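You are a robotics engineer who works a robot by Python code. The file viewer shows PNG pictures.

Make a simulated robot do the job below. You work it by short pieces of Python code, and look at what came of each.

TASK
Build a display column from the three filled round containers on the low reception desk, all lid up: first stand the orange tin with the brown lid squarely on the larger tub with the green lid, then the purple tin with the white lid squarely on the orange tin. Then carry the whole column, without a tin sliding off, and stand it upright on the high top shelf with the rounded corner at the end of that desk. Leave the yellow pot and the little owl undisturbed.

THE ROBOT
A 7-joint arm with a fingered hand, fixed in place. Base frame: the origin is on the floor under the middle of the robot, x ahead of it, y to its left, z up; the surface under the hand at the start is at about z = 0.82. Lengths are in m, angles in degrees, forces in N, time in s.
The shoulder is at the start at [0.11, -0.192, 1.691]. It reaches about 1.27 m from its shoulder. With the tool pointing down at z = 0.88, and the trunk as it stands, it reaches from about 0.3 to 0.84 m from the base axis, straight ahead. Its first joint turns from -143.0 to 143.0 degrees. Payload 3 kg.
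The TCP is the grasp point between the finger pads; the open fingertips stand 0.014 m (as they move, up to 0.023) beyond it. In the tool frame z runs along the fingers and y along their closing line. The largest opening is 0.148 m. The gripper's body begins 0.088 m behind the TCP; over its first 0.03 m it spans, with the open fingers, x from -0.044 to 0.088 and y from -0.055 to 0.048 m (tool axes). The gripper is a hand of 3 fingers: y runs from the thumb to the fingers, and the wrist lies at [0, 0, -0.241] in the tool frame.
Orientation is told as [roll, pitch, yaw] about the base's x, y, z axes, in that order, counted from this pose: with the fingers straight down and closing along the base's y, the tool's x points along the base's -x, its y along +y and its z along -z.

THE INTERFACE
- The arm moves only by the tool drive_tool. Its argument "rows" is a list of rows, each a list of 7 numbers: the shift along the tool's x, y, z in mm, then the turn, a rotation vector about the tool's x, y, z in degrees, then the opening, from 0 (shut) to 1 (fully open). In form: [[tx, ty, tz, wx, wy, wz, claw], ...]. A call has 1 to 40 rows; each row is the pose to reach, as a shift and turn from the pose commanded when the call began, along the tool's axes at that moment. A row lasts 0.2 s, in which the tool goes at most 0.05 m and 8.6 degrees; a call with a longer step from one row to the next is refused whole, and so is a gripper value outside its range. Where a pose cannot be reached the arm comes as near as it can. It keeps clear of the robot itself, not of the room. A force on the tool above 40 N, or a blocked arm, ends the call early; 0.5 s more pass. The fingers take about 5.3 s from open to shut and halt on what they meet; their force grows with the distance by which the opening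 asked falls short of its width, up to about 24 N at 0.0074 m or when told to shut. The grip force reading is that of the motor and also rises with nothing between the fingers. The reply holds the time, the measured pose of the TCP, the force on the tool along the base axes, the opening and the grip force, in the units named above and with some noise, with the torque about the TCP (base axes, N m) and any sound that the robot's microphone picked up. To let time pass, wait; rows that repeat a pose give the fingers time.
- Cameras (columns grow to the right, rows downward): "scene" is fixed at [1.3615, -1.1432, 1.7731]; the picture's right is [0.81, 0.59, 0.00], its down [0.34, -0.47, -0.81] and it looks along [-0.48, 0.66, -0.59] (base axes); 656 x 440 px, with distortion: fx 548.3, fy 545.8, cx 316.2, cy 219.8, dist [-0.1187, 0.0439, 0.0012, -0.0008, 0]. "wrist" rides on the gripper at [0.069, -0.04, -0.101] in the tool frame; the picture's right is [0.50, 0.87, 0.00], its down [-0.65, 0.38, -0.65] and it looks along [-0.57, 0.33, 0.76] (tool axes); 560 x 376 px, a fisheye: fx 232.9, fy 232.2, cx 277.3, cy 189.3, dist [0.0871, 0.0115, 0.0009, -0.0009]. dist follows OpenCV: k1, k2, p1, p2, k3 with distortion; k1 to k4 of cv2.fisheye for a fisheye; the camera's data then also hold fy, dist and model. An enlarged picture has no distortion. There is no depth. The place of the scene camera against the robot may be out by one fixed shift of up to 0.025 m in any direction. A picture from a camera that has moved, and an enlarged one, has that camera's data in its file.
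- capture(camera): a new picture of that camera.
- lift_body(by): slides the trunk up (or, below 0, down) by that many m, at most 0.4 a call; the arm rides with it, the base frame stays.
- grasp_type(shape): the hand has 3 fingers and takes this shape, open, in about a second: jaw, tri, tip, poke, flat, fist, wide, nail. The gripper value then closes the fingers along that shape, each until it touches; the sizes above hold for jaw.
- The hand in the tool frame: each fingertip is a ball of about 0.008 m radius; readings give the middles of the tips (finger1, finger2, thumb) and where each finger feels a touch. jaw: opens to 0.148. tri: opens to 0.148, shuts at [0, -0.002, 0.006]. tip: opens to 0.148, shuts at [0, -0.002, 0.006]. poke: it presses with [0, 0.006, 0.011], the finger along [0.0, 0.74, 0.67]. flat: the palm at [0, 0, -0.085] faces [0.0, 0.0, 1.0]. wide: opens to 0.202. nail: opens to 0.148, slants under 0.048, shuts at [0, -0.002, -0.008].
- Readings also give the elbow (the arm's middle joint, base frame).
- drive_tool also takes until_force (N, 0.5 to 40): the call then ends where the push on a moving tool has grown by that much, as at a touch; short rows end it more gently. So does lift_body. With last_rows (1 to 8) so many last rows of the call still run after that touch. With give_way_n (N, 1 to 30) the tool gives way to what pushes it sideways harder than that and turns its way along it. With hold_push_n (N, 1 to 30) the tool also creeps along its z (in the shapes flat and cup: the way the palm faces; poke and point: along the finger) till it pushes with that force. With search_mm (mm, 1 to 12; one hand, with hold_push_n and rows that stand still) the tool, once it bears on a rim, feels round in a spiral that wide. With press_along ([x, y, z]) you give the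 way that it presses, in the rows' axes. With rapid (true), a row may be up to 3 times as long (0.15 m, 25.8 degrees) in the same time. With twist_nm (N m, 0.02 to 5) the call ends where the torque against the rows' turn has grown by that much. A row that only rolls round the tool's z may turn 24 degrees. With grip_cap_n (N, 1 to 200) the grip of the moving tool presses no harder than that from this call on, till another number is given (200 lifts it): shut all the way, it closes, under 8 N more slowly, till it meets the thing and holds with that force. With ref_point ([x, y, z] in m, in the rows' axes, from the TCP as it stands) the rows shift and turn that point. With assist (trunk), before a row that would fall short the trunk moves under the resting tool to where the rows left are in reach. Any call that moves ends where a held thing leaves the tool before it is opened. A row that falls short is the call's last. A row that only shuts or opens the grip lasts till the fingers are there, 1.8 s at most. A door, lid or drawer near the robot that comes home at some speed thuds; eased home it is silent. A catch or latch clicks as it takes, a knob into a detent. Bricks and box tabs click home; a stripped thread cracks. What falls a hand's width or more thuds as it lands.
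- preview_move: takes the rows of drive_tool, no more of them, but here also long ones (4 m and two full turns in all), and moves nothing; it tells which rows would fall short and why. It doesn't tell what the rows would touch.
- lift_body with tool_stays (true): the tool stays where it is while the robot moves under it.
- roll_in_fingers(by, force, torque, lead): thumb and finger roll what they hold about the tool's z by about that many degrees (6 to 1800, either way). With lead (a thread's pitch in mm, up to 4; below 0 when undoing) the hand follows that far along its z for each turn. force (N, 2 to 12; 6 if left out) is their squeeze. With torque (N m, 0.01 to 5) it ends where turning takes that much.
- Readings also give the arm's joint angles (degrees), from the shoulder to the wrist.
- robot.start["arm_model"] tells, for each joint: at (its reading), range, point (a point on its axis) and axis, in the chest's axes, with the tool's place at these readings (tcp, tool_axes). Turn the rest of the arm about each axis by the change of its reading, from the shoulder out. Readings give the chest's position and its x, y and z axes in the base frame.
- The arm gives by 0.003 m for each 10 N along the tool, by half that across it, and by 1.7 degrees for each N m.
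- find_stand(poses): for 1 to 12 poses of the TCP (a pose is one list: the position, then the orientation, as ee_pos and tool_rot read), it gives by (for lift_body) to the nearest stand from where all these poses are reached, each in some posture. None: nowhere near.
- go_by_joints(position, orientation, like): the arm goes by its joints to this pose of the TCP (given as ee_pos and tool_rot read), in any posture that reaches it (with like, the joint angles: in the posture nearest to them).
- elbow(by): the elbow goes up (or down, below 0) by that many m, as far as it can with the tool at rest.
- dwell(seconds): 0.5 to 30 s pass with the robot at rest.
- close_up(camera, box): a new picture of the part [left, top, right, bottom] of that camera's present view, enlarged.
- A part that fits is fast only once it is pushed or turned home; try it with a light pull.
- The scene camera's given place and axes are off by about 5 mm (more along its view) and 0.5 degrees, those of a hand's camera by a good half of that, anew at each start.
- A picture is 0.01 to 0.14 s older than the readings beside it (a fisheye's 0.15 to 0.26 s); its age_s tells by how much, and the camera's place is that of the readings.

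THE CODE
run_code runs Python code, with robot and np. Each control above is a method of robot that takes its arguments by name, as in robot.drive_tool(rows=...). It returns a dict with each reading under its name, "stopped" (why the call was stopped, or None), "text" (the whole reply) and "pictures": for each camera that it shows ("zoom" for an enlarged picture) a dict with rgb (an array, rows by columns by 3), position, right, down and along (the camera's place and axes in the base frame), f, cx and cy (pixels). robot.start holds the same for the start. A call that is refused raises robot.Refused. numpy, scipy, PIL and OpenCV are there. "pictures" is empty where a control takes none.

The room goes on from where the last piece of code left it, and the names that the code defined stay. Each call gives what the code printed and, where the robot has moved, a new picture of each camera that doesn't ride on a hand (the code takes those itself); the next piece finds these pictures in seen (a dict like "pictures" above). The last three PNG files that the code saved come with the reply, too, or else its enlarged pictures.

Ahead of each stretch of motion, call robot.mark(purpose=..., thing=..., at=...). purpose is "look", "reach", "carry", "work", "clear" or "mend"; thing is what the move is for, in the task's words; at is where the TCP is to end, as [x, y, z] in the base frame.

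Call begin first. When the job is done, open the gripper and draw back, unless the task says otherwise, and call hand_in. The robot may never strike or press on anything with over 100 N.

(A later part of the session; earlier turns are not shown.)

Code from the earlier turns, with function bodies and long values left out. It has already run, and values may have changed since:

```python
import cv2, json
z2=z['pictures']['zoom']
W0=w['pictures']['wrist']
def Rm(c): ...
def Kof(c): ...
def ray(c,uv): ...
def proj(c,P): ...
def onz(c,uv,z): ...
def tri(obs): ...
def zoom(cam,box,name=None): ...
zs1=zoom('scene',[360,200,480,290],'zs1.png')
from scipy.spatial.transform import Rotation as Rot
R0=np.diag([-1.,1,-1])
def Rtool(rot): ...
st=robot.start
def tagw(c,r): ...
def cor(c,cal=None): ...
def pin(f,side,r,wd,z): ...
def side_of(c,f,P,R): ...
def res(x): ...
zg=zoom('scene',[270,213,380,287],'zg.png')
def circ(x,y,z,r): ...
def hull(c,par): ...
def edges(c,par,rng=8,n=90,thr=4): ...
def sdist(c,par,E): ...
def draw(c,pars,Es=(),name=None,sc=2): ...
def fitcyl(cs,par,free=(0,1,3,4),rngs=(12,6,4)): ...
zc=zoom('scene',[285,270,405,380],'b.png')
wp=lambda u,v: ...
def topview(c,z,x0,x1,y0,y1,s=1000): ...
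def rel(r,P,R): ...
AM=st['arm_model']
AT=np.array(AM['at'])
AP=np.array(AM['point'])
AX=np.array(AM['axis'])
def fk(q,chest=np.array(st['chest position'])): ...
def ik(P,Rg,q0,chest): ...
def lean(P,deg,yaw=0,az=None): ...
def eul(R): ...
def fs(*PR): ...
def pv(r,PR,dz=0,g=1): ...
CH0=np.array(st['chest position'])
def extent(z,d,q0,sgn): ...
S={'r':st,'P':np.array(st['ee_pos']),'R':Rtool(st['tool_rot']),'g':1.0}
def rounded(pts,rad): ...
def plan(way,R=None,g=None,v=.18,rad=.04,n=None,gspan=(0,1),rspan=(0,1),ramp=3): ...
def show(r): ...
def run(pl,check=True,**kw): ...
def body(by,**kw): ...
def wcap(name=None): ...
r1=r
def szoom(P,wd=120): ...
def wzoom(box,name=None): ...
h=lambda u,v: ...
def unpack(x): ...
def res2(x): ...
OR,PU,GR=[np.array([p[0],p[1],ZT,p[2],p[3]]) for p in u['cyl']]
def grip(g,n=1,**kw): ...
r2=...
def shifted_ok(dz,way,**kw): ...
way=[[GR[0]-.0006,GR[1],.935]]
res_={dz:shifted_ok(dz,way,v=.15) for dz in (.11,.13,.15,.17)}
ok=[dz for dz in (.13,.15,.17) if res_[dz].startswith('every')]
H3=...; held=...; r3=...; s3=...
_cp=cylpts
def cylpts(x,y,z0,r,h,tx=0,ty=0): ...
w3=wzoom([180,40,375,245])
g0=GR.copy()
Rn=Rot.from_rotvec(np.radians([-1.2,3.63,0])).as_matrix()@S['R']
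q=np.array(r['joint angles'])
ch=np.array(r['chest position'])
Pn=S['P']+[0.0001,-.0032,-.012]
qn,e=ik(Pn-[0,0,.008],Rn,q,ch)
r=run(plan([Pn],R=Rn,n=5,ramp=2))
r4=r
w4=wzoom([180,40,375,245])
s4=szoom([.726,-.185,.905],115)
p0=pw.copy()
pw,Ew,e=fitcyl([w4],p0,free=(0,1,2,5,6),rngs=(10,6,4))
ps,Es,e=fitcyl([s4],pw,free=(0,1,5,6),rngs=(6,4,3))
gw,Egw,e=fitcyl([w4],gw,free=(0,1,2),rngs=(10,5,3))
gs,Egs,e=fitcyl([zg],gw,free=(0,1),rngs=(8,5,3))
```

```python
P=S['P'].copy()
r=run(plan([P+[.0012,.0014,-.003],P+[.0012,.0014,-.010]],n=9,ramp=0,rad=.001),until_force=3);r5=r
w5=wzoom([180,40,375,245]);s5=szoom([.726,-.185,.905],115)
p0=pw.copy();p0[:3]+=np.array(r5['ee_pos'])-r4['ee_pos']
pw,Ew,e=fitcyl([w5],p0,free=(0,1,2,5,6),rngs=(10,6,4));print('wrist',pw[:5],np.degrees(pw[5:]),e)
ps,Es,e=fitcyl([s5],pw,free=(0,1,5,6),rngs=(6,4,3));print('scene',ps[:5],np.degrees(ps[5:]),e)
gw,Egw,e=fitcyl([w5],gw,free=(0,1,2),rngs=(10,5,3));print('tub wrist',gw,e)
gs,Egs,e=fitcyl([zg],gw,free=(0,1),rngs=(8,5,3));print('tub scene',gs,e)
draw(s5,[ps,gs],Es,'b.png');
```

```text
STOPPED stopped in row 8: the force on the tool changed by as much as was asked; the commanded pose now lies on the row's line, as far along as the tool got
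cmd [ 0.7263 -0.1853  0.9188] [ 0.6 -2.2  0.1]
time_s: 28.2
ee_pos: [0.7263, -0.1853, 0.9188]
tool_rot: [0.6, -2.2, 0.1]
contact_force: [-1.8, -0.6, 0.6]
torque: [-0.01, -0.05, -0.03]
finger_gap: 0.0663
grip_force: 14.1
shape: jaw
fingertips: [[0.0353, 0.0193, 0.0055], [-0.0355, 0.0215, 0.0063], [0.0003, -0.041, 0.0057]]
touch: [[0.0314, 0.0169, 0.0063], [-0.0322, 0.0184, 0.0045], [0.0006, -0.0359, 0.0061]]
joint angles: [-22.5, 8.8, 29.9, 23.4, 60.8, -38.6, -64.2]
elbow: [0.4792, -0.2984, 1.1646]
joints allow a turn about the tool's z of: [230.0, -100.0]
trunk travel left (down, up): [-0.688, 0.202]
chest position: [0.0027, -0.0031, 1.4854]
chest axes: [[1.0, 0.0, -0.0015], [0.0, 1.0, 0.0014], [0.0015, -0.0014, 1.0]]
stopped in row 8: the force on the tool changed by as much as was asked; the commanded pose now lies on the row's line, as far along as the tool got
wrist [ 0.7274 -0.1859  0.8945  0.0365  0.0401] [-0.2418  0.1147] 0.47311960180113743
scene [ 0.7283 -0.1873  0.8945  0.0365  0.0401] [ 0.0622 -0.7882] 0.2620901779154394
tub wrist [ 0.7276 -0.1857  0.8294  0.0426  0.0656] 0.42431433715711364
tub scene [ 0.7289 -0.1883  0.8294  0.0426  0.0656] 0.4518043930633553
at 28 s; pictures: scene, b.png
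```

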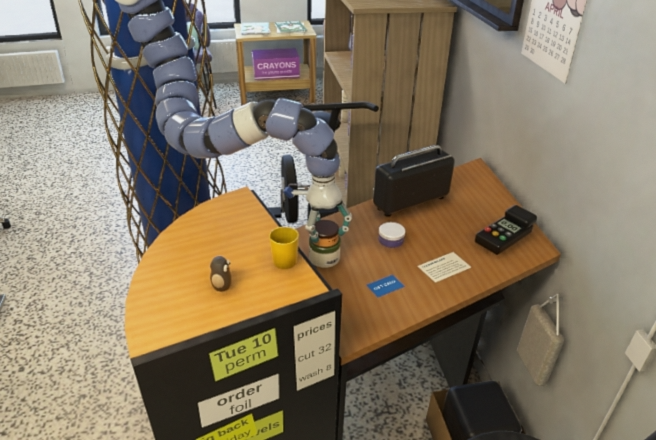

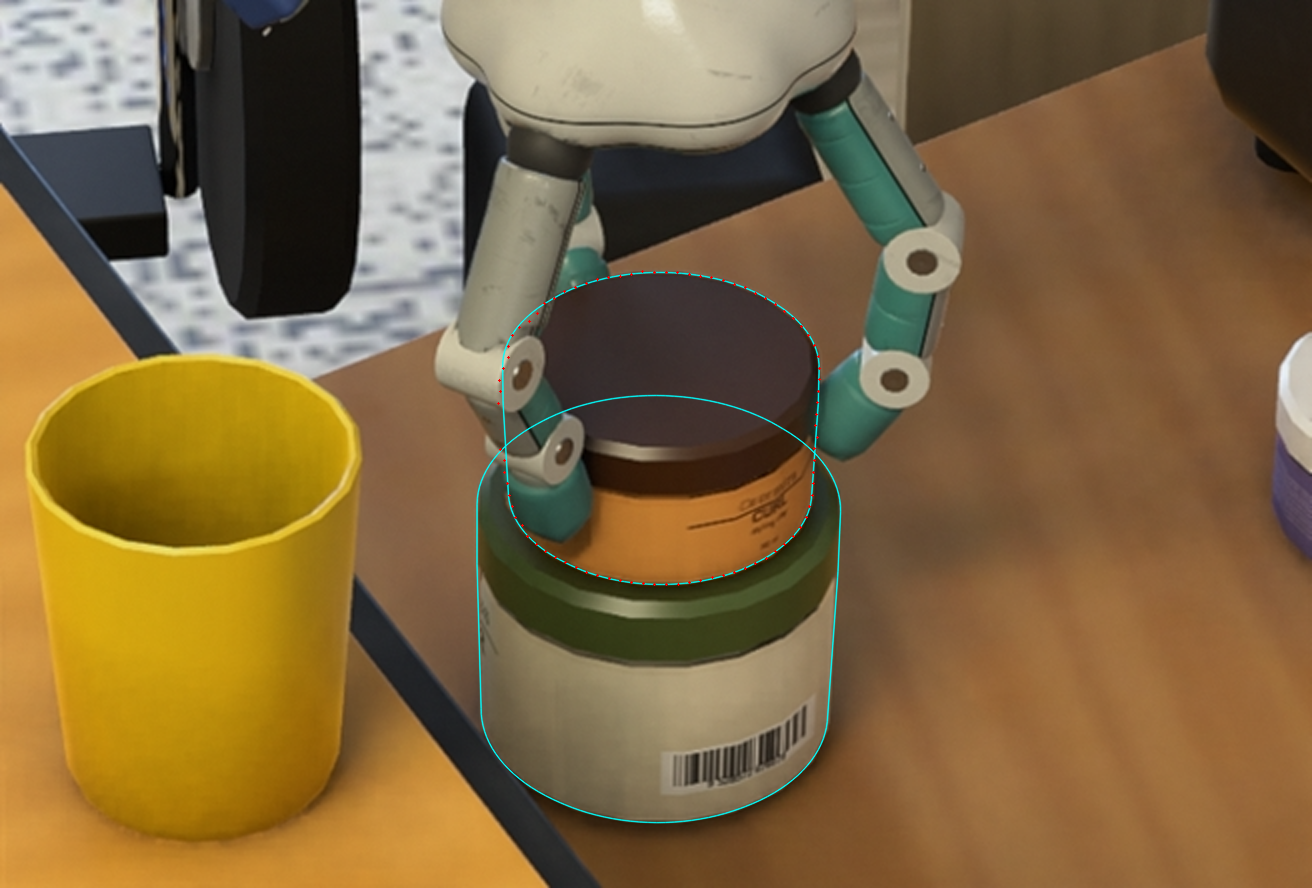

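```python
robot.mark(purpose='clear',thing='orange tin with the brown lid',at=[.726,-.185,.97])
r=grip(.68)
r=body(.05);r6=r
# exact chain: coupled sub-joints
NS=[1,3,2,4,1,3,1];LS=.0795;UA=AX/np.linalg.norm(AX,axis=1,keepdims=True)
def rv(a,deg): return cv2.Rodrigues(a*np.radians(deg))[0]
SUB=[];d=UA[0].copy()
for i in range(7):
    ds=[]
    for k in range(NS[i]): d=rv(UA[i],AT[i])@d;ds.append(d)
    ps=[AP[i]]
    for k in range(NS[i]-2,-1,-1): ps.insert(0,ps[0]-LS*ds[k])
    SUB+=[(i,p) for p in ps]
def fk(q,chest=CH0):
    R=np.eye(3);t=np.zeros(3);pts=[];Rs=[rv(UA[i],q[i]-AT[i]) for i in range(7)]
    for i,p in SUB:
        pts.append(R@p+t+chest);t=R@(p-Rs[i]@p)+t;R=R@Rs[i]
    return R@np.array(AM['tcp'])+t+chest+[0,0,-.005],R@np.array(AM['tool_axes']).T,np.array(pts)
for x in (st,r1,r2,r3,r4,r5,r6):
    f=fk(x['joint angles'],np.array(x['chest position']));print(f[0]-x['ee_pos'],f[2][9]-x['elbow'])
print(fk(r5['joint angles'],np.array(r5['chest position']))[2])
s6=szoom([.726,-.185,.905],115);draw(s6,[],name='a.png');W6=wcap('b.png')
```

```text
time_s: 29.4
ee_pos: [0.7264, -0.1854, 0.9185]
tool_rot: [0.6, -2.2, 0.1]
contact_force: [-1.0, -0.5, 0.0]
mean force: [-0.25, -0.14, 0.45]
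torque: [0.0, 0.02, -0.01]
finger_gap: 0.0991
grip_force: 0.1
shape: jaw
fingertips: [[0.0505, 0.0289, 0.0054], [-0.0505, 0.0294, 0.0064], [-0.0006, -0.0591, 0.0069]]
joint angles: [-22.5, 8.8, 29.9, 23.4, 60.8, -38.6, -64.3]
elbow: [0.4792, -0.2984, 1.1646]
joints allow a turn about the tool's z of: [230.0, -100.0]
trunk travel left (down, up): [-0.688, 0.202]
chest position: [0.0029, -0.0031, 1.4854]
chest axes: [[1.0, 0.0, -0.0016], [0.0, 1.0, 0.0014], [0.0016, -0.0014, 1.0]]
cmd [ 0.7263 -0.1853  0.9688]
time_s: 30.7
ee_pos: [0.7261, -0.186, 0.9677]
tool_rot: [0.6, -2.2, 0.1]
contact_force: [0.2, 0.6, -0.2]
torque: [-0.04, 0.0, -0.01]
finger_gap: 0.0992
grip_force: 0.0
shape: jaw
fingertips: [[0.0505, 0.0289, 0.0054], [-0.0505, 0.0294, 0.0064], [-0.0006, -0.0591, 0.0069]]
joint angles: [-22.4, 8.8, 29.9, 23.5, 60.9, -38.6, -64.2]
elbow: [0.4824, -0.3002, 1.2138]
trunk travel left (down, up): [-0.738, 0.152]
chest position: [0.0021, -0.0028, 1.535]
chest axes: [[1.0, 0.0, -0.0016], [0.0, 1.0, 0.0014], [0.0016, -0.0014, 1.0]]
[-0.0013  0.003  -0.0001] [0.0012 0.0023 0.0008]
[-0.0016  0.0013  0.0019] [ 0.0012 -0.0015  0.0022]
[-0.0024 -0.0004  0.0009] [-0.0023  0.0006  0.0008]
[-0.0004 -0.0001 -0.0009] [-0.0027 -0.0033  0.0031]
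[-0.0017  0.0017 -0.0022] [0.0006 0.0025 0.0043]
[-0.0003 -0.0008 -0.0016] [ 0.0019 -0.0027  0.0026]
[-0.0005  0.0013  0.0005] [-0.0021 -0.0006  0.0035]
[[ 0.1088 -0.1925  1.571 ]
 [ 0.109  -0.1926  1.486 ]
 [ 0.1205 -0.188   1.4074]
 [ 0.1428 -0.1789  1.3317]
 [ 0.1756 -0.1655  1.2605]
 [ 0.2193 -0.1905  1.1989]
 [ 0.2622 -0.2474  1.1631]
 [ 0.3276 -0.2886  1.1445]
 [ 0.4048 -0.3075  1.1459]
 [ 0.4811 -0.3011  1.1672]
 [ 0.544  -0.2702  1.2049]
 [ 0.5976 -0.2439  1.237 ]
 [ 0.6681 -0.21    1.2227]
 [ 0.7155 -0.188   1.1627]
 [ 0.7181 -0.1875  1.1028]]
at 31 s; pictures: scene, a.png, b.png
```

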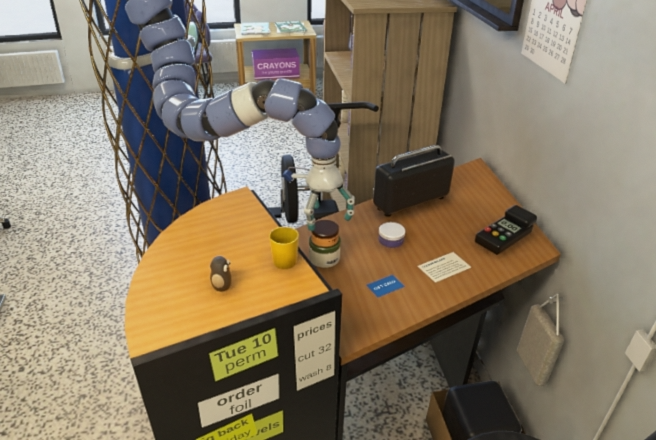

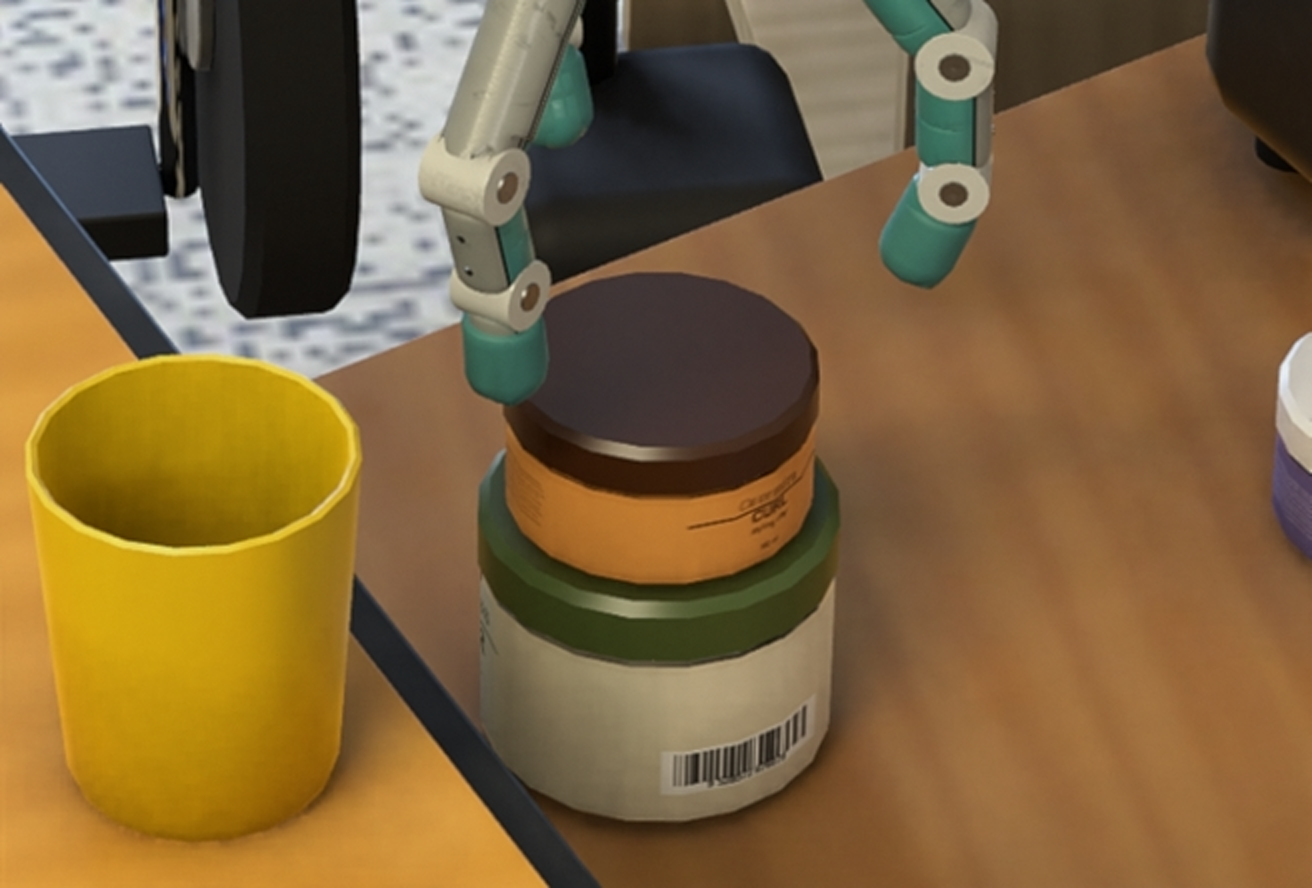

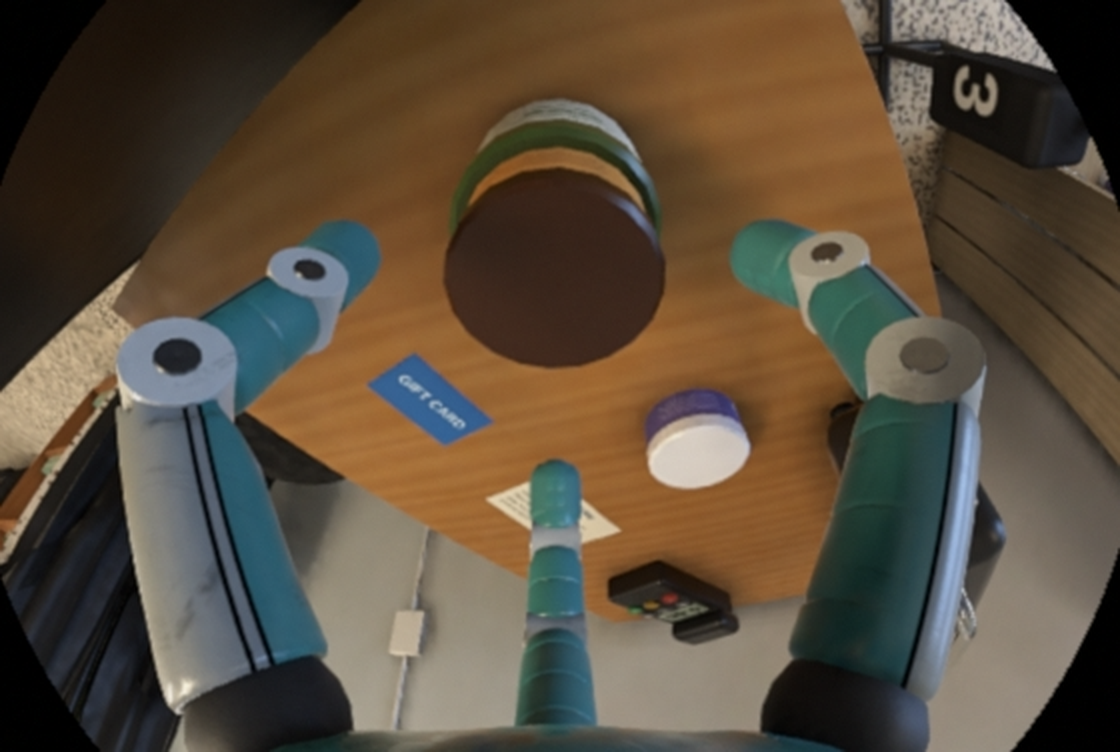

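```python
from matplotlib.path import Path
```

```text
Traceback (most recent call last):
  File "code27", line 2, in <module>
    from matplotlib.path import Path
ModuleNotFoundError: No module named 'matplotlib'
at 31 s; pictures: none, as the robot has not moved
```

```python
ZS=tri([(cor(zc),(263,84)),(cor(W0),wp(182,182))])[0][2]
SHELF=onz(cor(z2),[(337,38),(543,273),(85,440),(66,320),(100,205),(170,122),(250,70)],ZS)[:,:2].astype(np.float32)
POT=onz(cor(z2),(418,198),ZS);OWL=onz(cor(z2),(281,254),ZS);print(ZS,SHELF,POT,OWL)
CASE=np.array([[.772,.085],[.875,.31],[.81,.34],[.70,.11]],np.float32)
def dprism(p,poly,z):
    d=max(0,-cv2.pointPolygonTest(poly*1000,(float(p[0]*1000),float(p[1]*1000)),True)/1000);return np.hypot(d,max(0,p[2]-z))
def dcyl(p,c,r,z): return np.hypot(max(0,np.linalg.norm(p[:2]-c[:2])-r),max(0,p[2]-z))
def clear(q,ch):
    pts=fk(q,ch)[2];pts=np.vstack([pts,(pts[1:]+pts[:-1])/2])
    return np.round([min(dprism(p,SHELF,ZS) for p in pts)-.045,min(dcyl(p,POT,.036,ZS+.095) for p in pts)-.045,min(dprism(p,CASE,1.01) for p in pts)-.045],2)
def sim(q,path,R,dz,step=.03,pr=3):
    ch=CH0+[-.002,0,dz];q=np.array(q,float);k=0
    for a,b in zip(path[:-1],path[1:]):
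        a,b=np.array(a),np.array(b);n=int(np.ceil(np.linalg.norm(b-a)/step))
        for j in range(1,n+1):
            p=a+(b-a)*j/n;q,e=ik(p,R,q,ch);k+=1
            if j==n or e>.5 or k%pr==0: print(p.round(3),q.round(0),round(e,1),clear(q,ch))
    return q
dz=r6['chest position'][2]-CH0[2];print(dz)
q=sim(r6['joint angles'],[S['P'],[.834,-.005,.965],[.834,-.005,.852]],R0,dz)
print('back, arm only');q2=sim(q,[[.834,-.005,.852],[.834,-.005,.98],[.727,-.186,.98],[.727,-.186,.89]],R0,dz)
print('back, trunk up');q3=sim(q,[[.834,-.005,.98],[.727,-.186,.98],[.727,-.186,.89]],R0,dz+.128)
print('column');sim(q2,[[.727,-.186,1.04],[.727,-.186,1.145],[.645,-.46,1.145],[.645,-.46,1.11],[.645,-.46,1.22]],R0,.079)
print(pv(r6,[([.834,-.005,.965],R0),([.834,-.005,.85],R0)]))
```

```text
1.0448734627388423 [[ 0.5546 -0.2873]
 [ 0.9714 -0.4775]
 [ 0.7911 -0.8414]
 [ 0.6748 -0.7683]
 [ 0.5756 -0.6511]
 [ 0.5258 -0.5183]
 [ 0.5218 -0.3968]] [ 0.8148 -0.4614  1.0449] [ 0.7642 -0.5987  1.0449]
-0.07160000000000011
[ 0.767 -0.118  0.967] [-41.  11.  33.  17.  56. -38. -69.] 0.0 [0.17 0.27 0.2 ]
[ 0.807 -0.05   0.966] [-55.  16.  32.  11.  40. -35. -78.] 0.0 [0.24 0.33 0.15]
[ 0.834 -0.005  0.965] [-52.  20.  26.   8.  25. -34. -81.] 0.0 [0.29 0.38 0.13]
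[ 0.834 -0.005  0.937] [-49.  19.  24.   8.  24. -33. -80.] 0.0 [0.27 0.38 0.11]
[ 0.834 -0.005  0.852] [-35.  19.  14.   7.  15. -30. -79.] 0.0 [0.24 0.37 0.07]
back, arm only
[ 0.834 -0.005  0.929] [-48.  19.  23.   8.  23. -32. -80.] 0.0 [0.27 0.38 0.11]
[ 0.834 -0.005  0.98 ] [-52.  20.  26.   9.  25. -34. -80.] 0.0 [0.29 0.38 0.15]
[ 0.821 -0.028  0.98 ] [-52.  17.  29.  11.  33. -36. -78.] 0.0 [0.26 0.35 0.15]
[ 0.78  -0.096  0.98 ] [-49.  12.  34.  15.  54. -37. -72.] 0.0 [0.19 0.29 0.19]
[ 0.74  -0.163  0.98 ] [-36.   9.  35.  20.  65. -38. -67.] 0.0 [0.17 0.23 0.25]
[ 0.727 -0.186  0.98 ] [-31.   9.  35.  21.  68. -38. -66.] 0.0 [0.16 0.21 0.27]
[ 0.727 -0.186  0.92 ] [-30.   8.  31.  20.  60. -37. -68.] 0.0 [0.13 0.21 0.25]
[ 0.727 -0.186  0.89 ] [-29.   8.  29.  20.  54. -36. -70.] 0.0 [0.11 0.21 0.24]
back, trunk up
[ 0.794 -0.073  0.98 ] [-52.  14.  28.   8.  37. -31. -81.] 0.0 [0.27 0.31 0.18]
[ 0.754 -0.141  0.98 ] [-51.   9.  33.  12.  56. -32. -76.] 0.0 [0.2  0.25 0.23]
[ 0.727 -0.186  0.98 ] [-44.   6.  34.  15.  62. -32. -73.] 0.0 [0.16 0.21 0.27]
[ 0.727 -0.186  0.95 ] [-45.   6.  33.  14.  59. -31. -75.] 0.0 [0.14 0.21 0.26]
[ 0.727 -0.186  0.89 ] [-46.   7.  29.  11.  52. -29. -81.] 0.0 [0.12 0.21 0.24]
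column
[ 0.727 -0.186  1.119] [-26.   9.  31.  22.  62. -39. -66.] 0.0 [0.26 0.26 0.36]
[ 0.727 -0.186  1.145] [-29.   9.  35.  21.  68. -39. -65.] 0.0 [0.28 0.27 0.38]
[ 0.711 -0.241  1.145] [-22.   9.  35.  22.  71. -39. -68.] 0.0 [0.26 0.24 0.42]
[ 0.686 -0.323  1.145] [-13.   8.  36.  23.  73. -39. -74.] 0.0 [0.24 0.2  0.48]
[ 0.661 -0.405  1.145] [ -5.   8.  36.  23.  73. -39. -82.] 0.0 [0.24 0.18 0.55]
[ 0.645 -0.46   1.145] [ -0.   9.  36.  23.  72. -39. -89.] 0.0 [0.24 0.19 0.6 ]
[ 0.645 -0.46   1.128] [ -0.   8.  35.  22.  70. -38. -90.] 0.0 [0.22 0.17 0.59]
[ 0.645 -0.46   1.11 ] [ -0.   8.  34.  22.  68. -38. -90.] 0.0 [0.21 0.16 0.58]
[ 0.645 -0.46   1.165] [  2.   9.  36.  23.  74. -39. -88.] 4.0 [0.26 0.21 0.61]
[ 0.645 -0.46   1.192] [  6.   9.  36.  25.  77. -39. -86.] 12.6 [0.28 0.23 0.63]
[ 0.645 -0.46   1.22 ] [ 10.  10.  36.  26.  81. -39. -84.] 20.7 [0.31 0.26 0.64]
every row is in reach
at 31 s; pictures: scene
```

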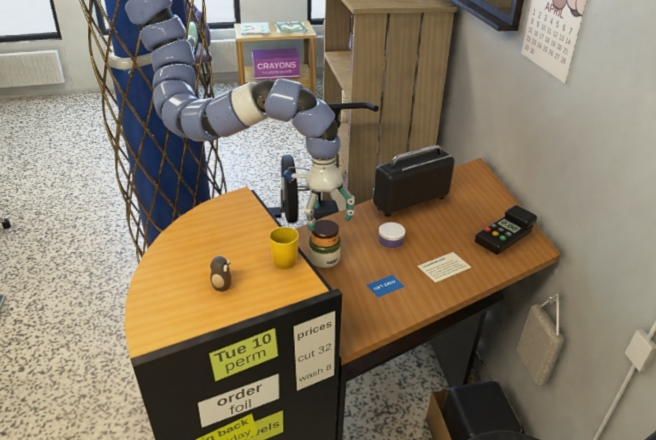

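```python
wp6=wzoom([310,180,390,260]);p,E,e=fitcyl([wp6,zs1],PU,free=(0,1,2),rngs=(12,6,4));print(p,e)
tgt=p[:2] if np.linalg.norm(p[:2]-PU[:2])<.005 else PU[:2]
robot.mark(purpose='reach',thing='purple tin with the white lid',at=[float(tgt[0]),float(tgt[1]),.851])
r=run(plan([[*tgt,.962],[*tgt,.851]],R=R0,g=.68,v=.16,rad=.06,rspan=(0,.6)))
W7=wcap();draw(W7,[p],name='a.png')
if not r['stopped'] and np.linalg.norm(np.array(r['ee_pos'][:2])-tgt)<.005:
    r=grip(0,grip_cap_n=14);r8=r
    w8=wzoom([180,40,375,245]);s8=szoom(S['P']+[0,0,.04],110)
    pw,Ew,e=fitcyl([w8],np.r_[held(r,PU,.018),0,0],free=(0,1,2,5,6),rngs=(14,6,4));print('wrist',pw[:5],np.degrees(pw[5:]),e)
    draw(w8,[pw],Ew,'b.png');draw(s8,[pw],name='c.png')
```

```text
[ 0.8338 -0.0047  0.8257  0.0366  0.0401] 0.2900498922502237
cmd [ 0.8338 -0.0047  0.851 ] [0. 0. 0.]
time_s: 33.9
ee_pos: [0.8341, -0.0051, 0.8494]
tool_rot: [-0.1, 0.2, -0.1]
contact_force: [-0.3, 0.6, 0.2]
torque: [-0.01, -0.01, 0.03]
finger_gap: 0.0991
grip_force: 0.0
shape: jaw
fingertips: [[0.0505, 0.0289, 0.0054], [-0.0505, 0.0294, 0.0064], [-0.0006, -0.0591, 0.0069]]
joint angles: [-41.2, 20.0, 17.1, 4.6, 16.3, -27.7, -81.3]
elbow: [0.5861, -0.0419, 1.2247]
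joints allow a turn about the tool's z of: [250.0, -90.0]
trunk travel left (down, up): [-0.738, 0.152]
chest position: [0.002, -0.0018, 1.5357]
chest axes: [[1.0, 0.0, -0.002], [0.0, 1.0, 0.0006], [0.002, -0.0006, 1.0]]
time_s: 35.8
ee_pos: [0.8342, -0.0053, 0.8493]
tool_rot: [-0.1, 0.2, -0.1]
contact_force: [-0.1, -0.4, -0.2]
mean force: [0.07, -0.17, -0.05]
torque: [0.02, 0.01, -0.03]
finger_gap: 0.0711
grip_force: 13.7
shape: jaw
fingertips: [[0.0321, 0.0179, 0.005], [-0.032, 0.0187, 0.0046], [0.0003, -0.0491, 0.0066]]
touch: [[0.0278, 0.0142, 0.0052], [-0.0278, 0.0143, 0.0048], [-0.0007, -0.0443, 0.0061]]
joint angles: [-41.2, 20.0, 17.1, 4.6, 16.3, -27.7, -81.2]
elbow: [0.5861, -0.0419, 1.2247]
joints allow a turn about the tool's z of: [250.0, -90.0]
trunk travel left (down, up): [-0.738, 0.152]
chest position: [0.0021, -0.0018, 1.5357]
chest axes: [[1.0, 0.0, -0.0021], [0.0, 1.0, 0.0006], [0.0021, -0.0006, 1.0]]
wrist [ 0.8334 -0.0124  0.8272  0.0366  0.0401] [0.0124 0.1825] 0.4938096799613021
at 36 s; pictures: scene, a.png, b.png, c.png
```

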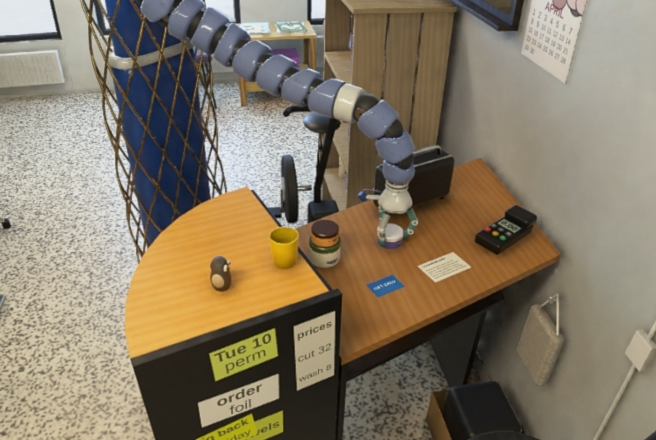

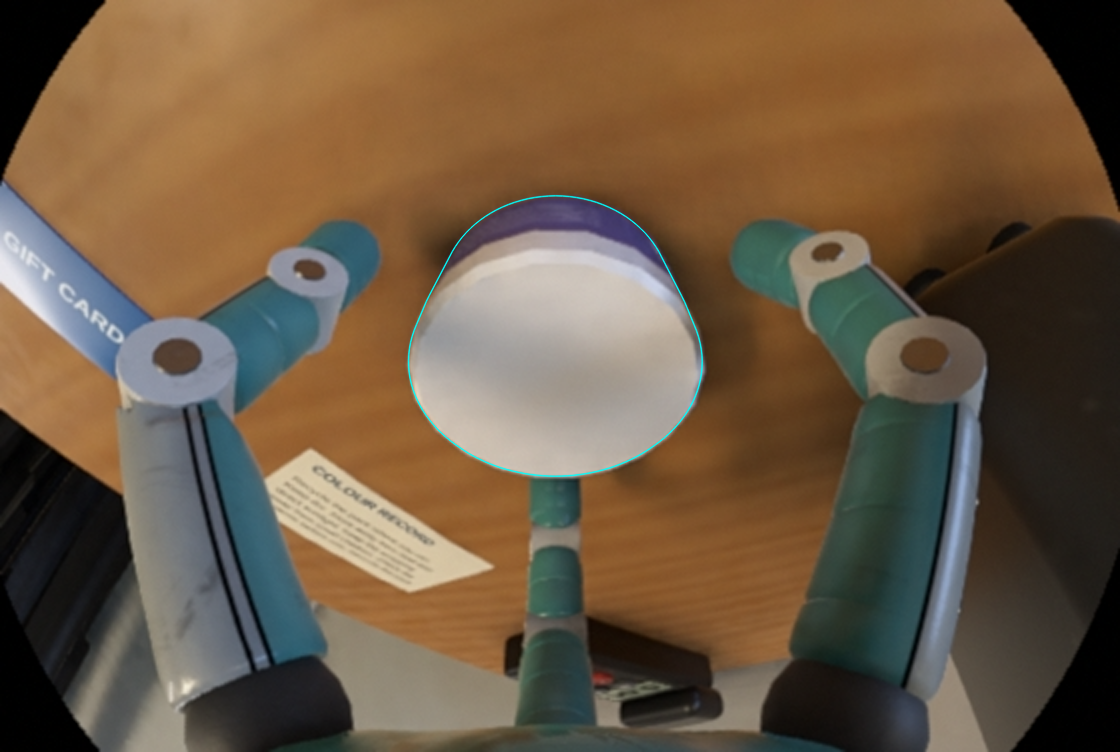

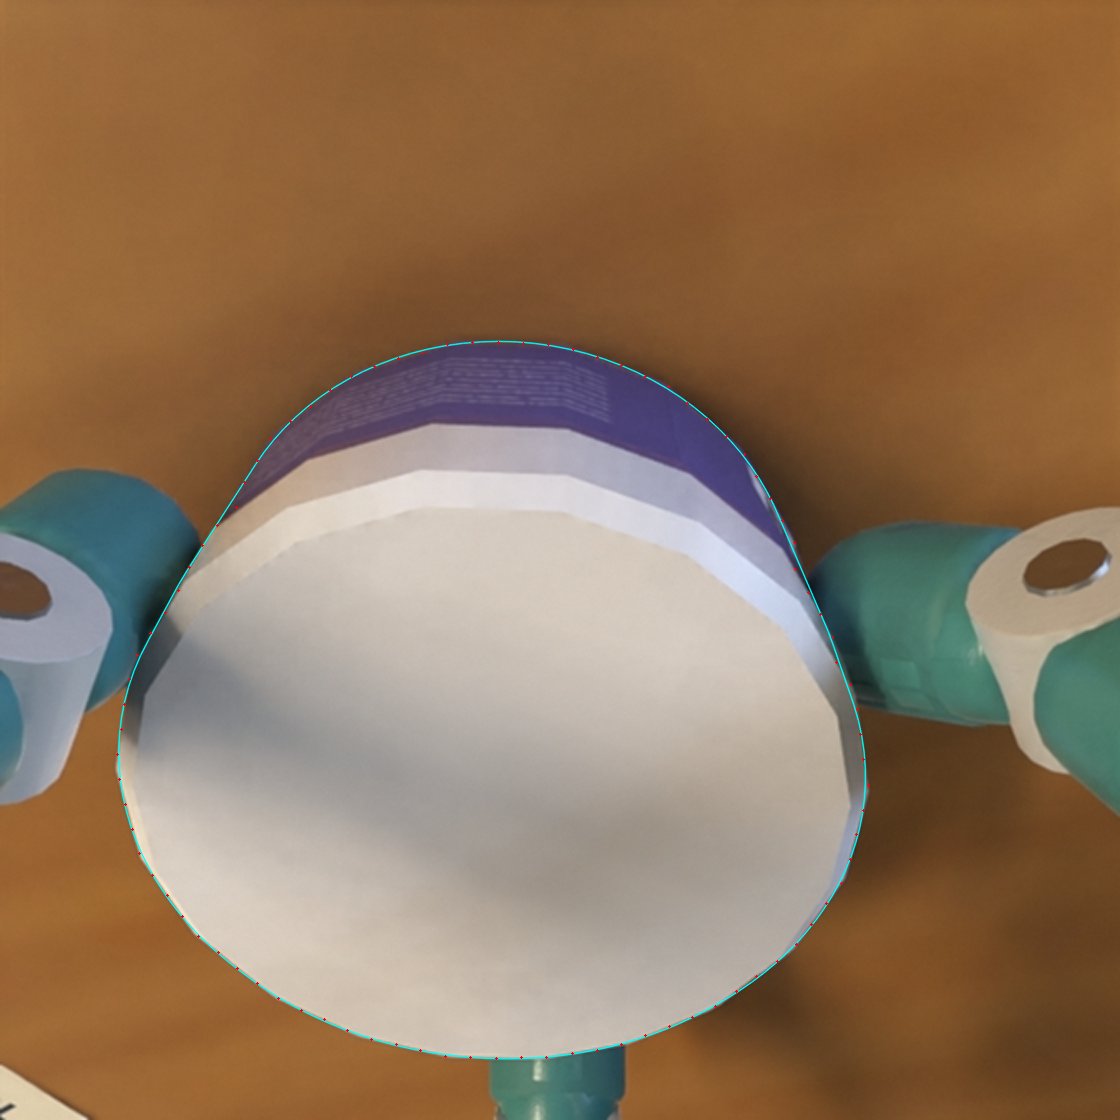

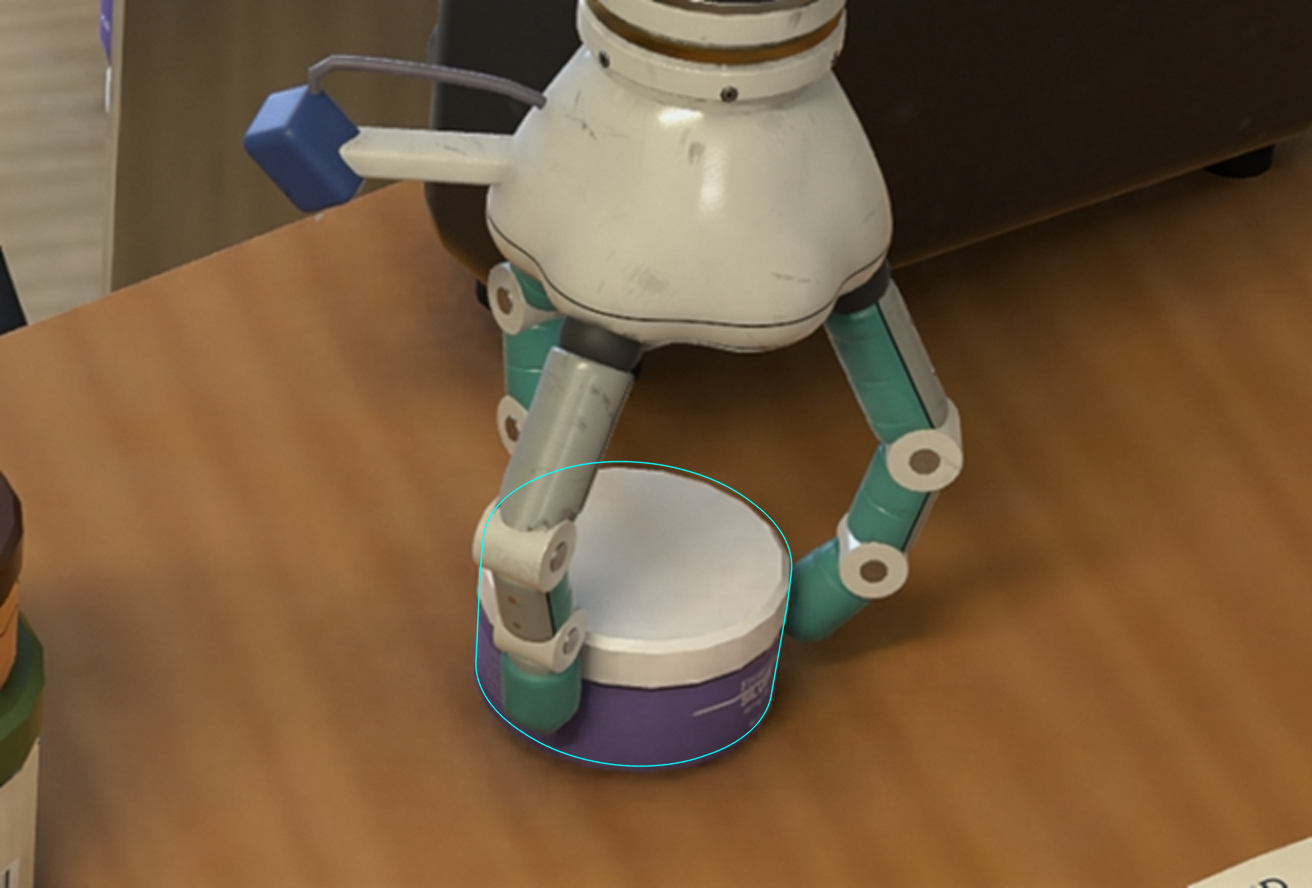

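```python
import time;time.sleep(1)
w8b=wzoom([180,40,375,245]);s8b=szoom(S['P']+[0,0,.04],110)
pw2,Ew,e=fitcyl([w8b],pw,free=(0,1,2,5,6),rngs=(14,6,4));print('wrist',pw2[:5],np.degrees(pw2[5:]),e,w8b['position'],w8['position'])
for c in (s8,s8b):
    ps,Es,e=fitcyl([c],pw,free=(0,1),rngs=(6,4,3));print('scene',ps[:5],e)
O2,E,e=fitcyl([s6],[.7274,-.186,.8935,.0365,.0401],free=(0,1),rngs=(6,4,3));print('orange on tub',O2,e)
draw(w8b,[pw2],Ew,'b.png');
```

```text
wrist [ 0.8334 -0.0124  0.8272  0.0366  0.0401] [-0.0678  0.1801] 0.46405177752892257 [ 0.7653 -0.0438  0.9527] [ 0.7653 -0.0438  0.9527]
scene [ 0.8342 -0.0147  0.8272  0.0366  0.0401] 0.25161109332503884
scene [ 0.8342 -0.0147  0.8272  0.0366  0.0401] 0.25366245212144634
orange on tub [ 0.7274 -0.1862  0.8935  0.0365  0.0401] 0.2736073451866332
at 36 s; pictures: b.png
```

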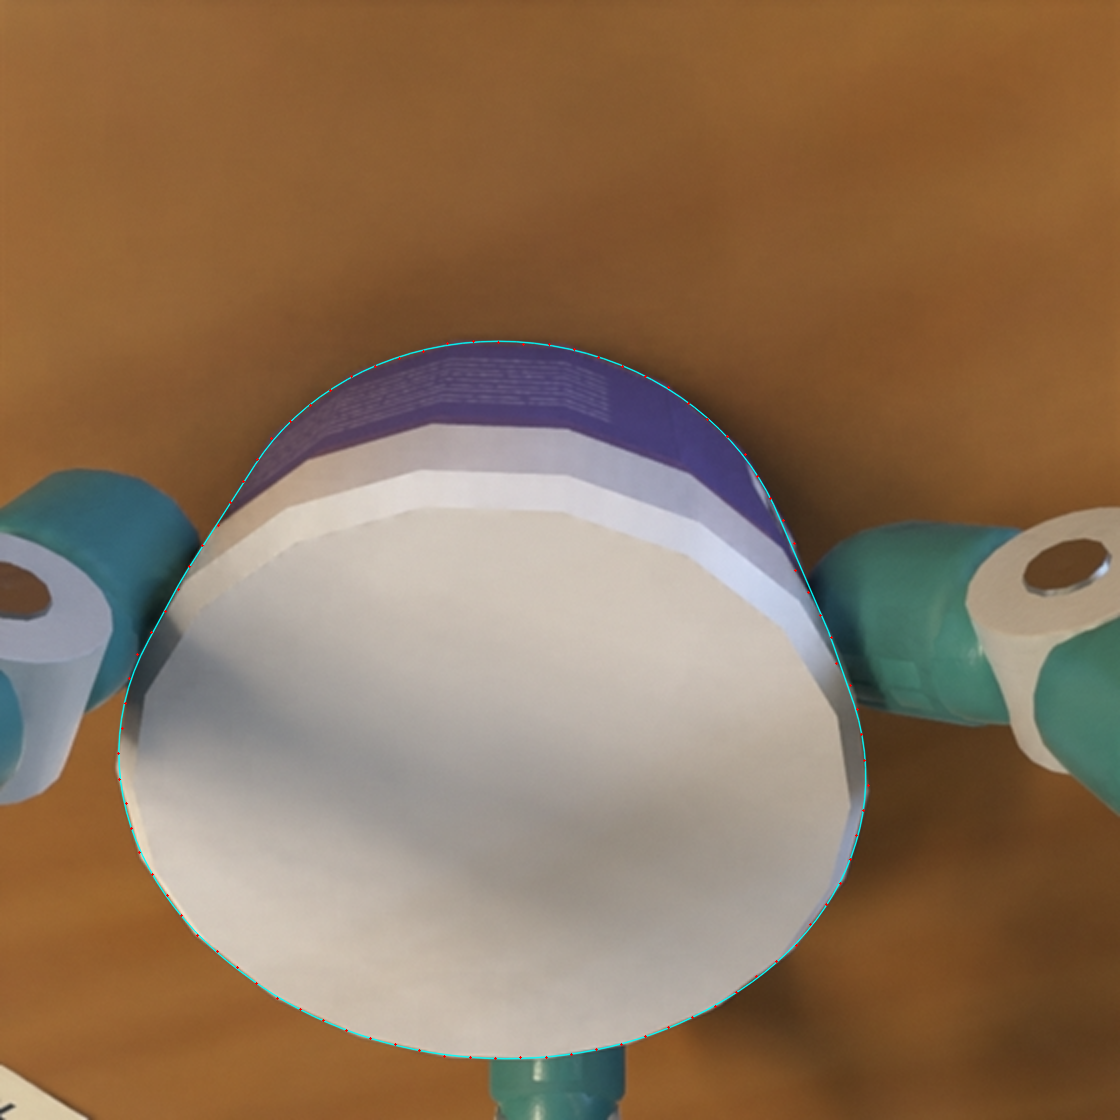

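```python
T=np.array([.7274+.0003,-.1860+.008]);P=S['P'].copy()
robot.mark(purpose='carry',thing='purple tin with the white lid',at=[.7277,-.178,.957])
r=run(plan([[P[0],P[1],.98],[*T,.98],[*T,.967]],v=.15,rad=.07));r9=r
def meas(r,pw,rprev):
    wz=wzoom([180,40,375,245]);sz=szoom([.726,-.185,.925],125)
    p0=pw.copy();p0[:3]+=np.array(r['ee_pos'])-rprev['ee_pos']
    pw,Ew,e=fitcyl([wz],p0,free=(0,1,2,5,6),rngs=(12,6,4));print('tin wrist',pw[:5],np.degrees(pw[5:]),e)
    ps,Es,e=fitcyl([sz],pw,free=(0,1),rngs=(6,4,3));print('tin scene',ps[:5],e)
    gw,Egw,e=fitcyl([wz],[.7274,-.186,.828,.0426,.0656],free=(0,1,2),rngs=(8,5,3));print('tub wrist',gw,e)
    ow,Eow,e=fitcyl([wz],[gw[0],gw[1],gw[2]+.0656,.0365,.0401],free=(0,1),rngs=(4,3,2));print('orange wrist',ow,e)
    os_,_,e=fitcyl([s6],ow,free=(0,1),rngs=(6,4,3));print('orange scene',os_,e)
    draw(wz,[pw,gw,ow],Ew+Egw+Eow,'a.png');draw(sz,[ps,os_],Es,'b.png');return pw,ps,ow,os_,gw
pw9,ps9,ow9,os9,gw9=meas(r9,pw,r8)
```

```text
cmd [ 0.7277 -0.178   0.967 ] [0. 0. 0.]
time_s: 39.4
ee_pos: [0.7282, -0.1762, 0.9658]
tool_rot: [-0.1, 0.1, -0.1]
contact_force: [-0.1, 0.4, -0.4]
torque: [-0.01, -0.01, -0.02]
finger_gap: 0.0714
grip_force: 13.9
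shape: jaw
fingertips: [[0.0322, 0.0174, 0.0049], [-0.032, 0.0187, 0.0046], [0.0003, -0.0491, 0.0066]]
touch: [[0.0294, 0.0128, 0.0043], [-0.0285, 0.0139, 0.0057], [-0.0004, -0.0442, 0.006]]
joint angles: [-27.1, 9.1, 31.2, 22.0, 61.4, -38.8, -64.9]
elbow: [0.4914, -0.282, 1.2223]
joints allow a turn about the tool's z of: [230.0, -100.0]
trunk travel left (down, up): [-0.738, 0.152]
chest position: [0.0031, -0.0019, 1.5352]
chest axes: [[1.0, 0.0005, -0.0018], [-0.0005, 1.0, 0.0014], [0.0018, -0.0014, 1.0]]
tin wrist [ 0.7281 -0.1846  0.9418  0.0366  0.0401] [0.1868 0.6195] 0.47739012130654146
tin scene [ 0.7279 -0.1855  0.9418  0.0366  0.0401] 0.45892570096538066
tub wrist [ 0.728  -0.1844  0.8272  0.0426  0.0656] 0.31635582535531626
orange wrist [ 0.7279 -0.1845  0.8928  0.0365  0.0401] 0.6291552755807146
orange scene [ 0.7268 -0.1854  0.8928  0.0365  0.0401] 0.2525761237032498
at 39 s; pictures: scene, a.png, b.png
```

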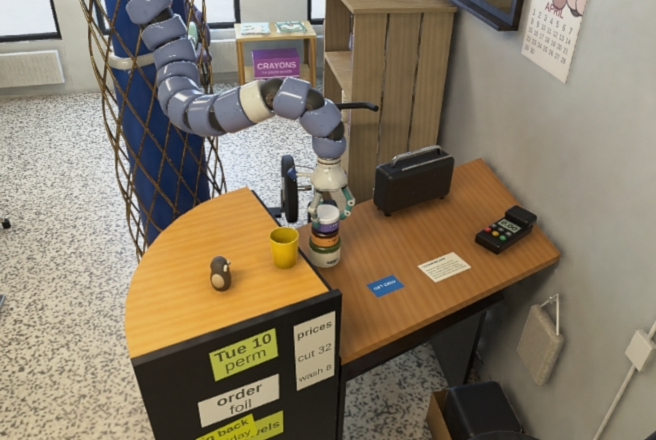

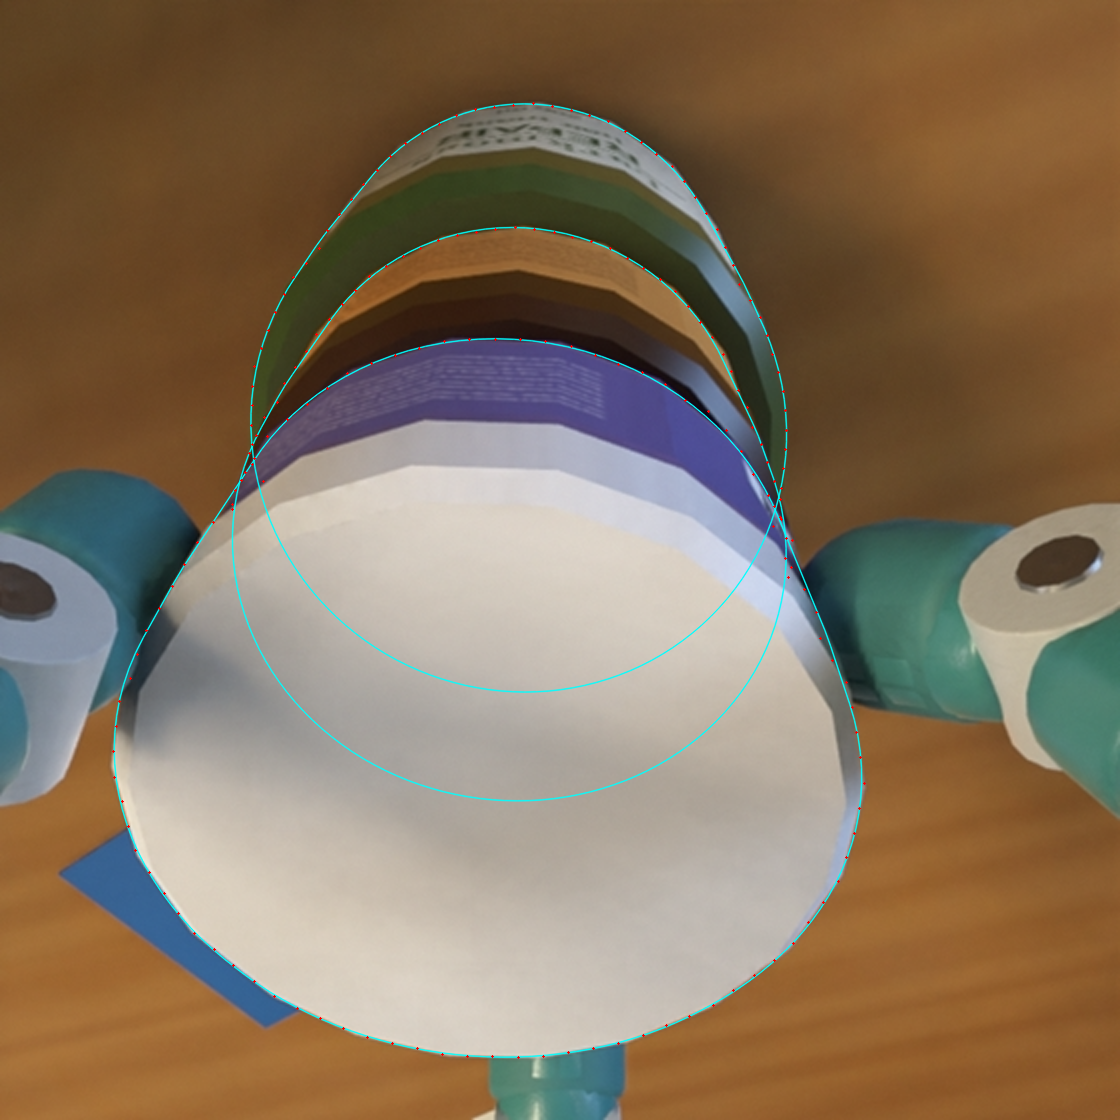

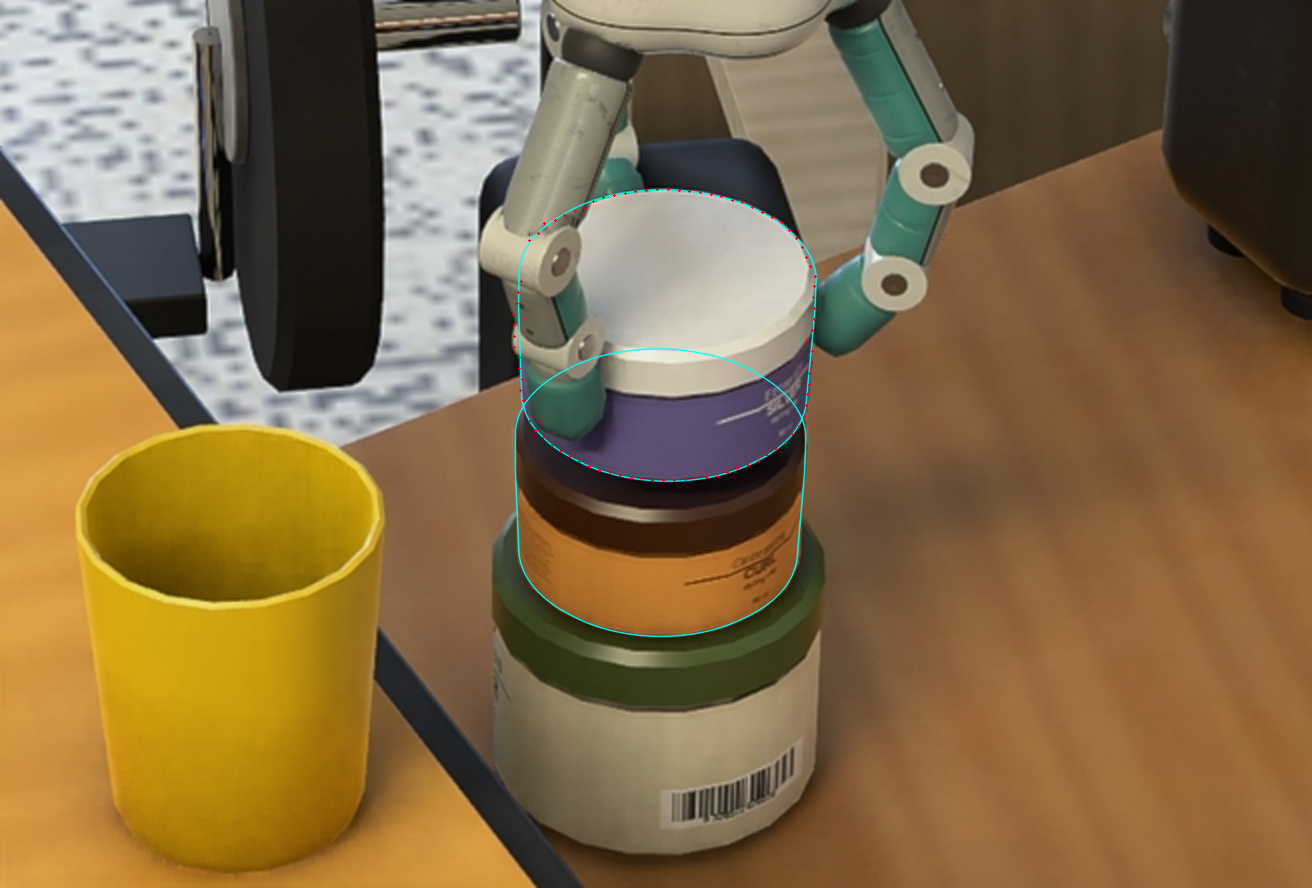

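```python
P=S['P'].copy()
r=run(plan([P+[-.0005,0,-.006],P+[-.0005,0,-.013]],n=10,ramp=0,rad=.001),until_force=3);r10=r
pw10,ps10,ow10,os10,gw10=meas(r10,pw9,r9)
```

```text
STOPPED stopped in row 10: the force on the tool changed by as much as was asked; the commanded pose now lies on the row's line, as far along as the tool got
cmd [ 0.7268 -0.1782  0.9558] [-0.2  0.2 -0.1]
time_s: 41.8
ee_pos: [0.7268, -0.1782, 0.9558]
tool_rot: [-0.2, 0.2, -0.1]
contact_force: [-1.1, 0.2, 0.8]
torque: [-0.1, -0.02, 0.0]
finger_gap: 0.0716
grip_force: 13.9
shape: jaw
fingertips: [[0.0322, 0.0174, 0.0049], [-0.0333, 0.0166, 0.005], [0.0007, -0.0503, 0.0055]]
touch: [[0.0278, 0.0127, 0.0051], [-0.0284, 0.0132, 0.0046], [-0.0004, -0.0449, 0.0046]]
joint angles: [-27.4, 8.9, 31.0, 21.8, 60.5, -38.5, -65.3]
elbow: [0.4911, -0.2848, 1.2212]
joints allow a turn about the tool's z of: [230.0, -100.0]
trunk travel left (down, up): [-0.738, 0.152]
chest position: [0.0027, -0.002, 1.5351]
chest axes: [[1.0, 0.0, -0.0016], [0.0, 1.0, 0.0014], [0.0016, -0.0014, 1.0]]
stopped in row 10: the force on the tool changed by as much as was asked; the commanded pose now lies on the row's line, as far along as the tool got
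tin wrist [ 0.7275 -0.1872  0.9346  0.0366  0.0401] [-0.4855  0.3877] 0.44673035437602593
tin scene [ 0.7281 -0.1884  0.9346  0.0366  0.0401] 0.44340047053336207
tub wrist [ 0.7277 -0.1864  0.8284  0.0426  0.0656] 0.4717323534673312
orange wrist [ 0.7276 -0.1865  0.894   0.0365  0.0401] 0.44989070513909724
orange scene [ 0.7277 -0.1867  0.894   0.0365  0.0401] 0.2643303323313422
at 42 s; pictures: scene, a.png, b.png
```

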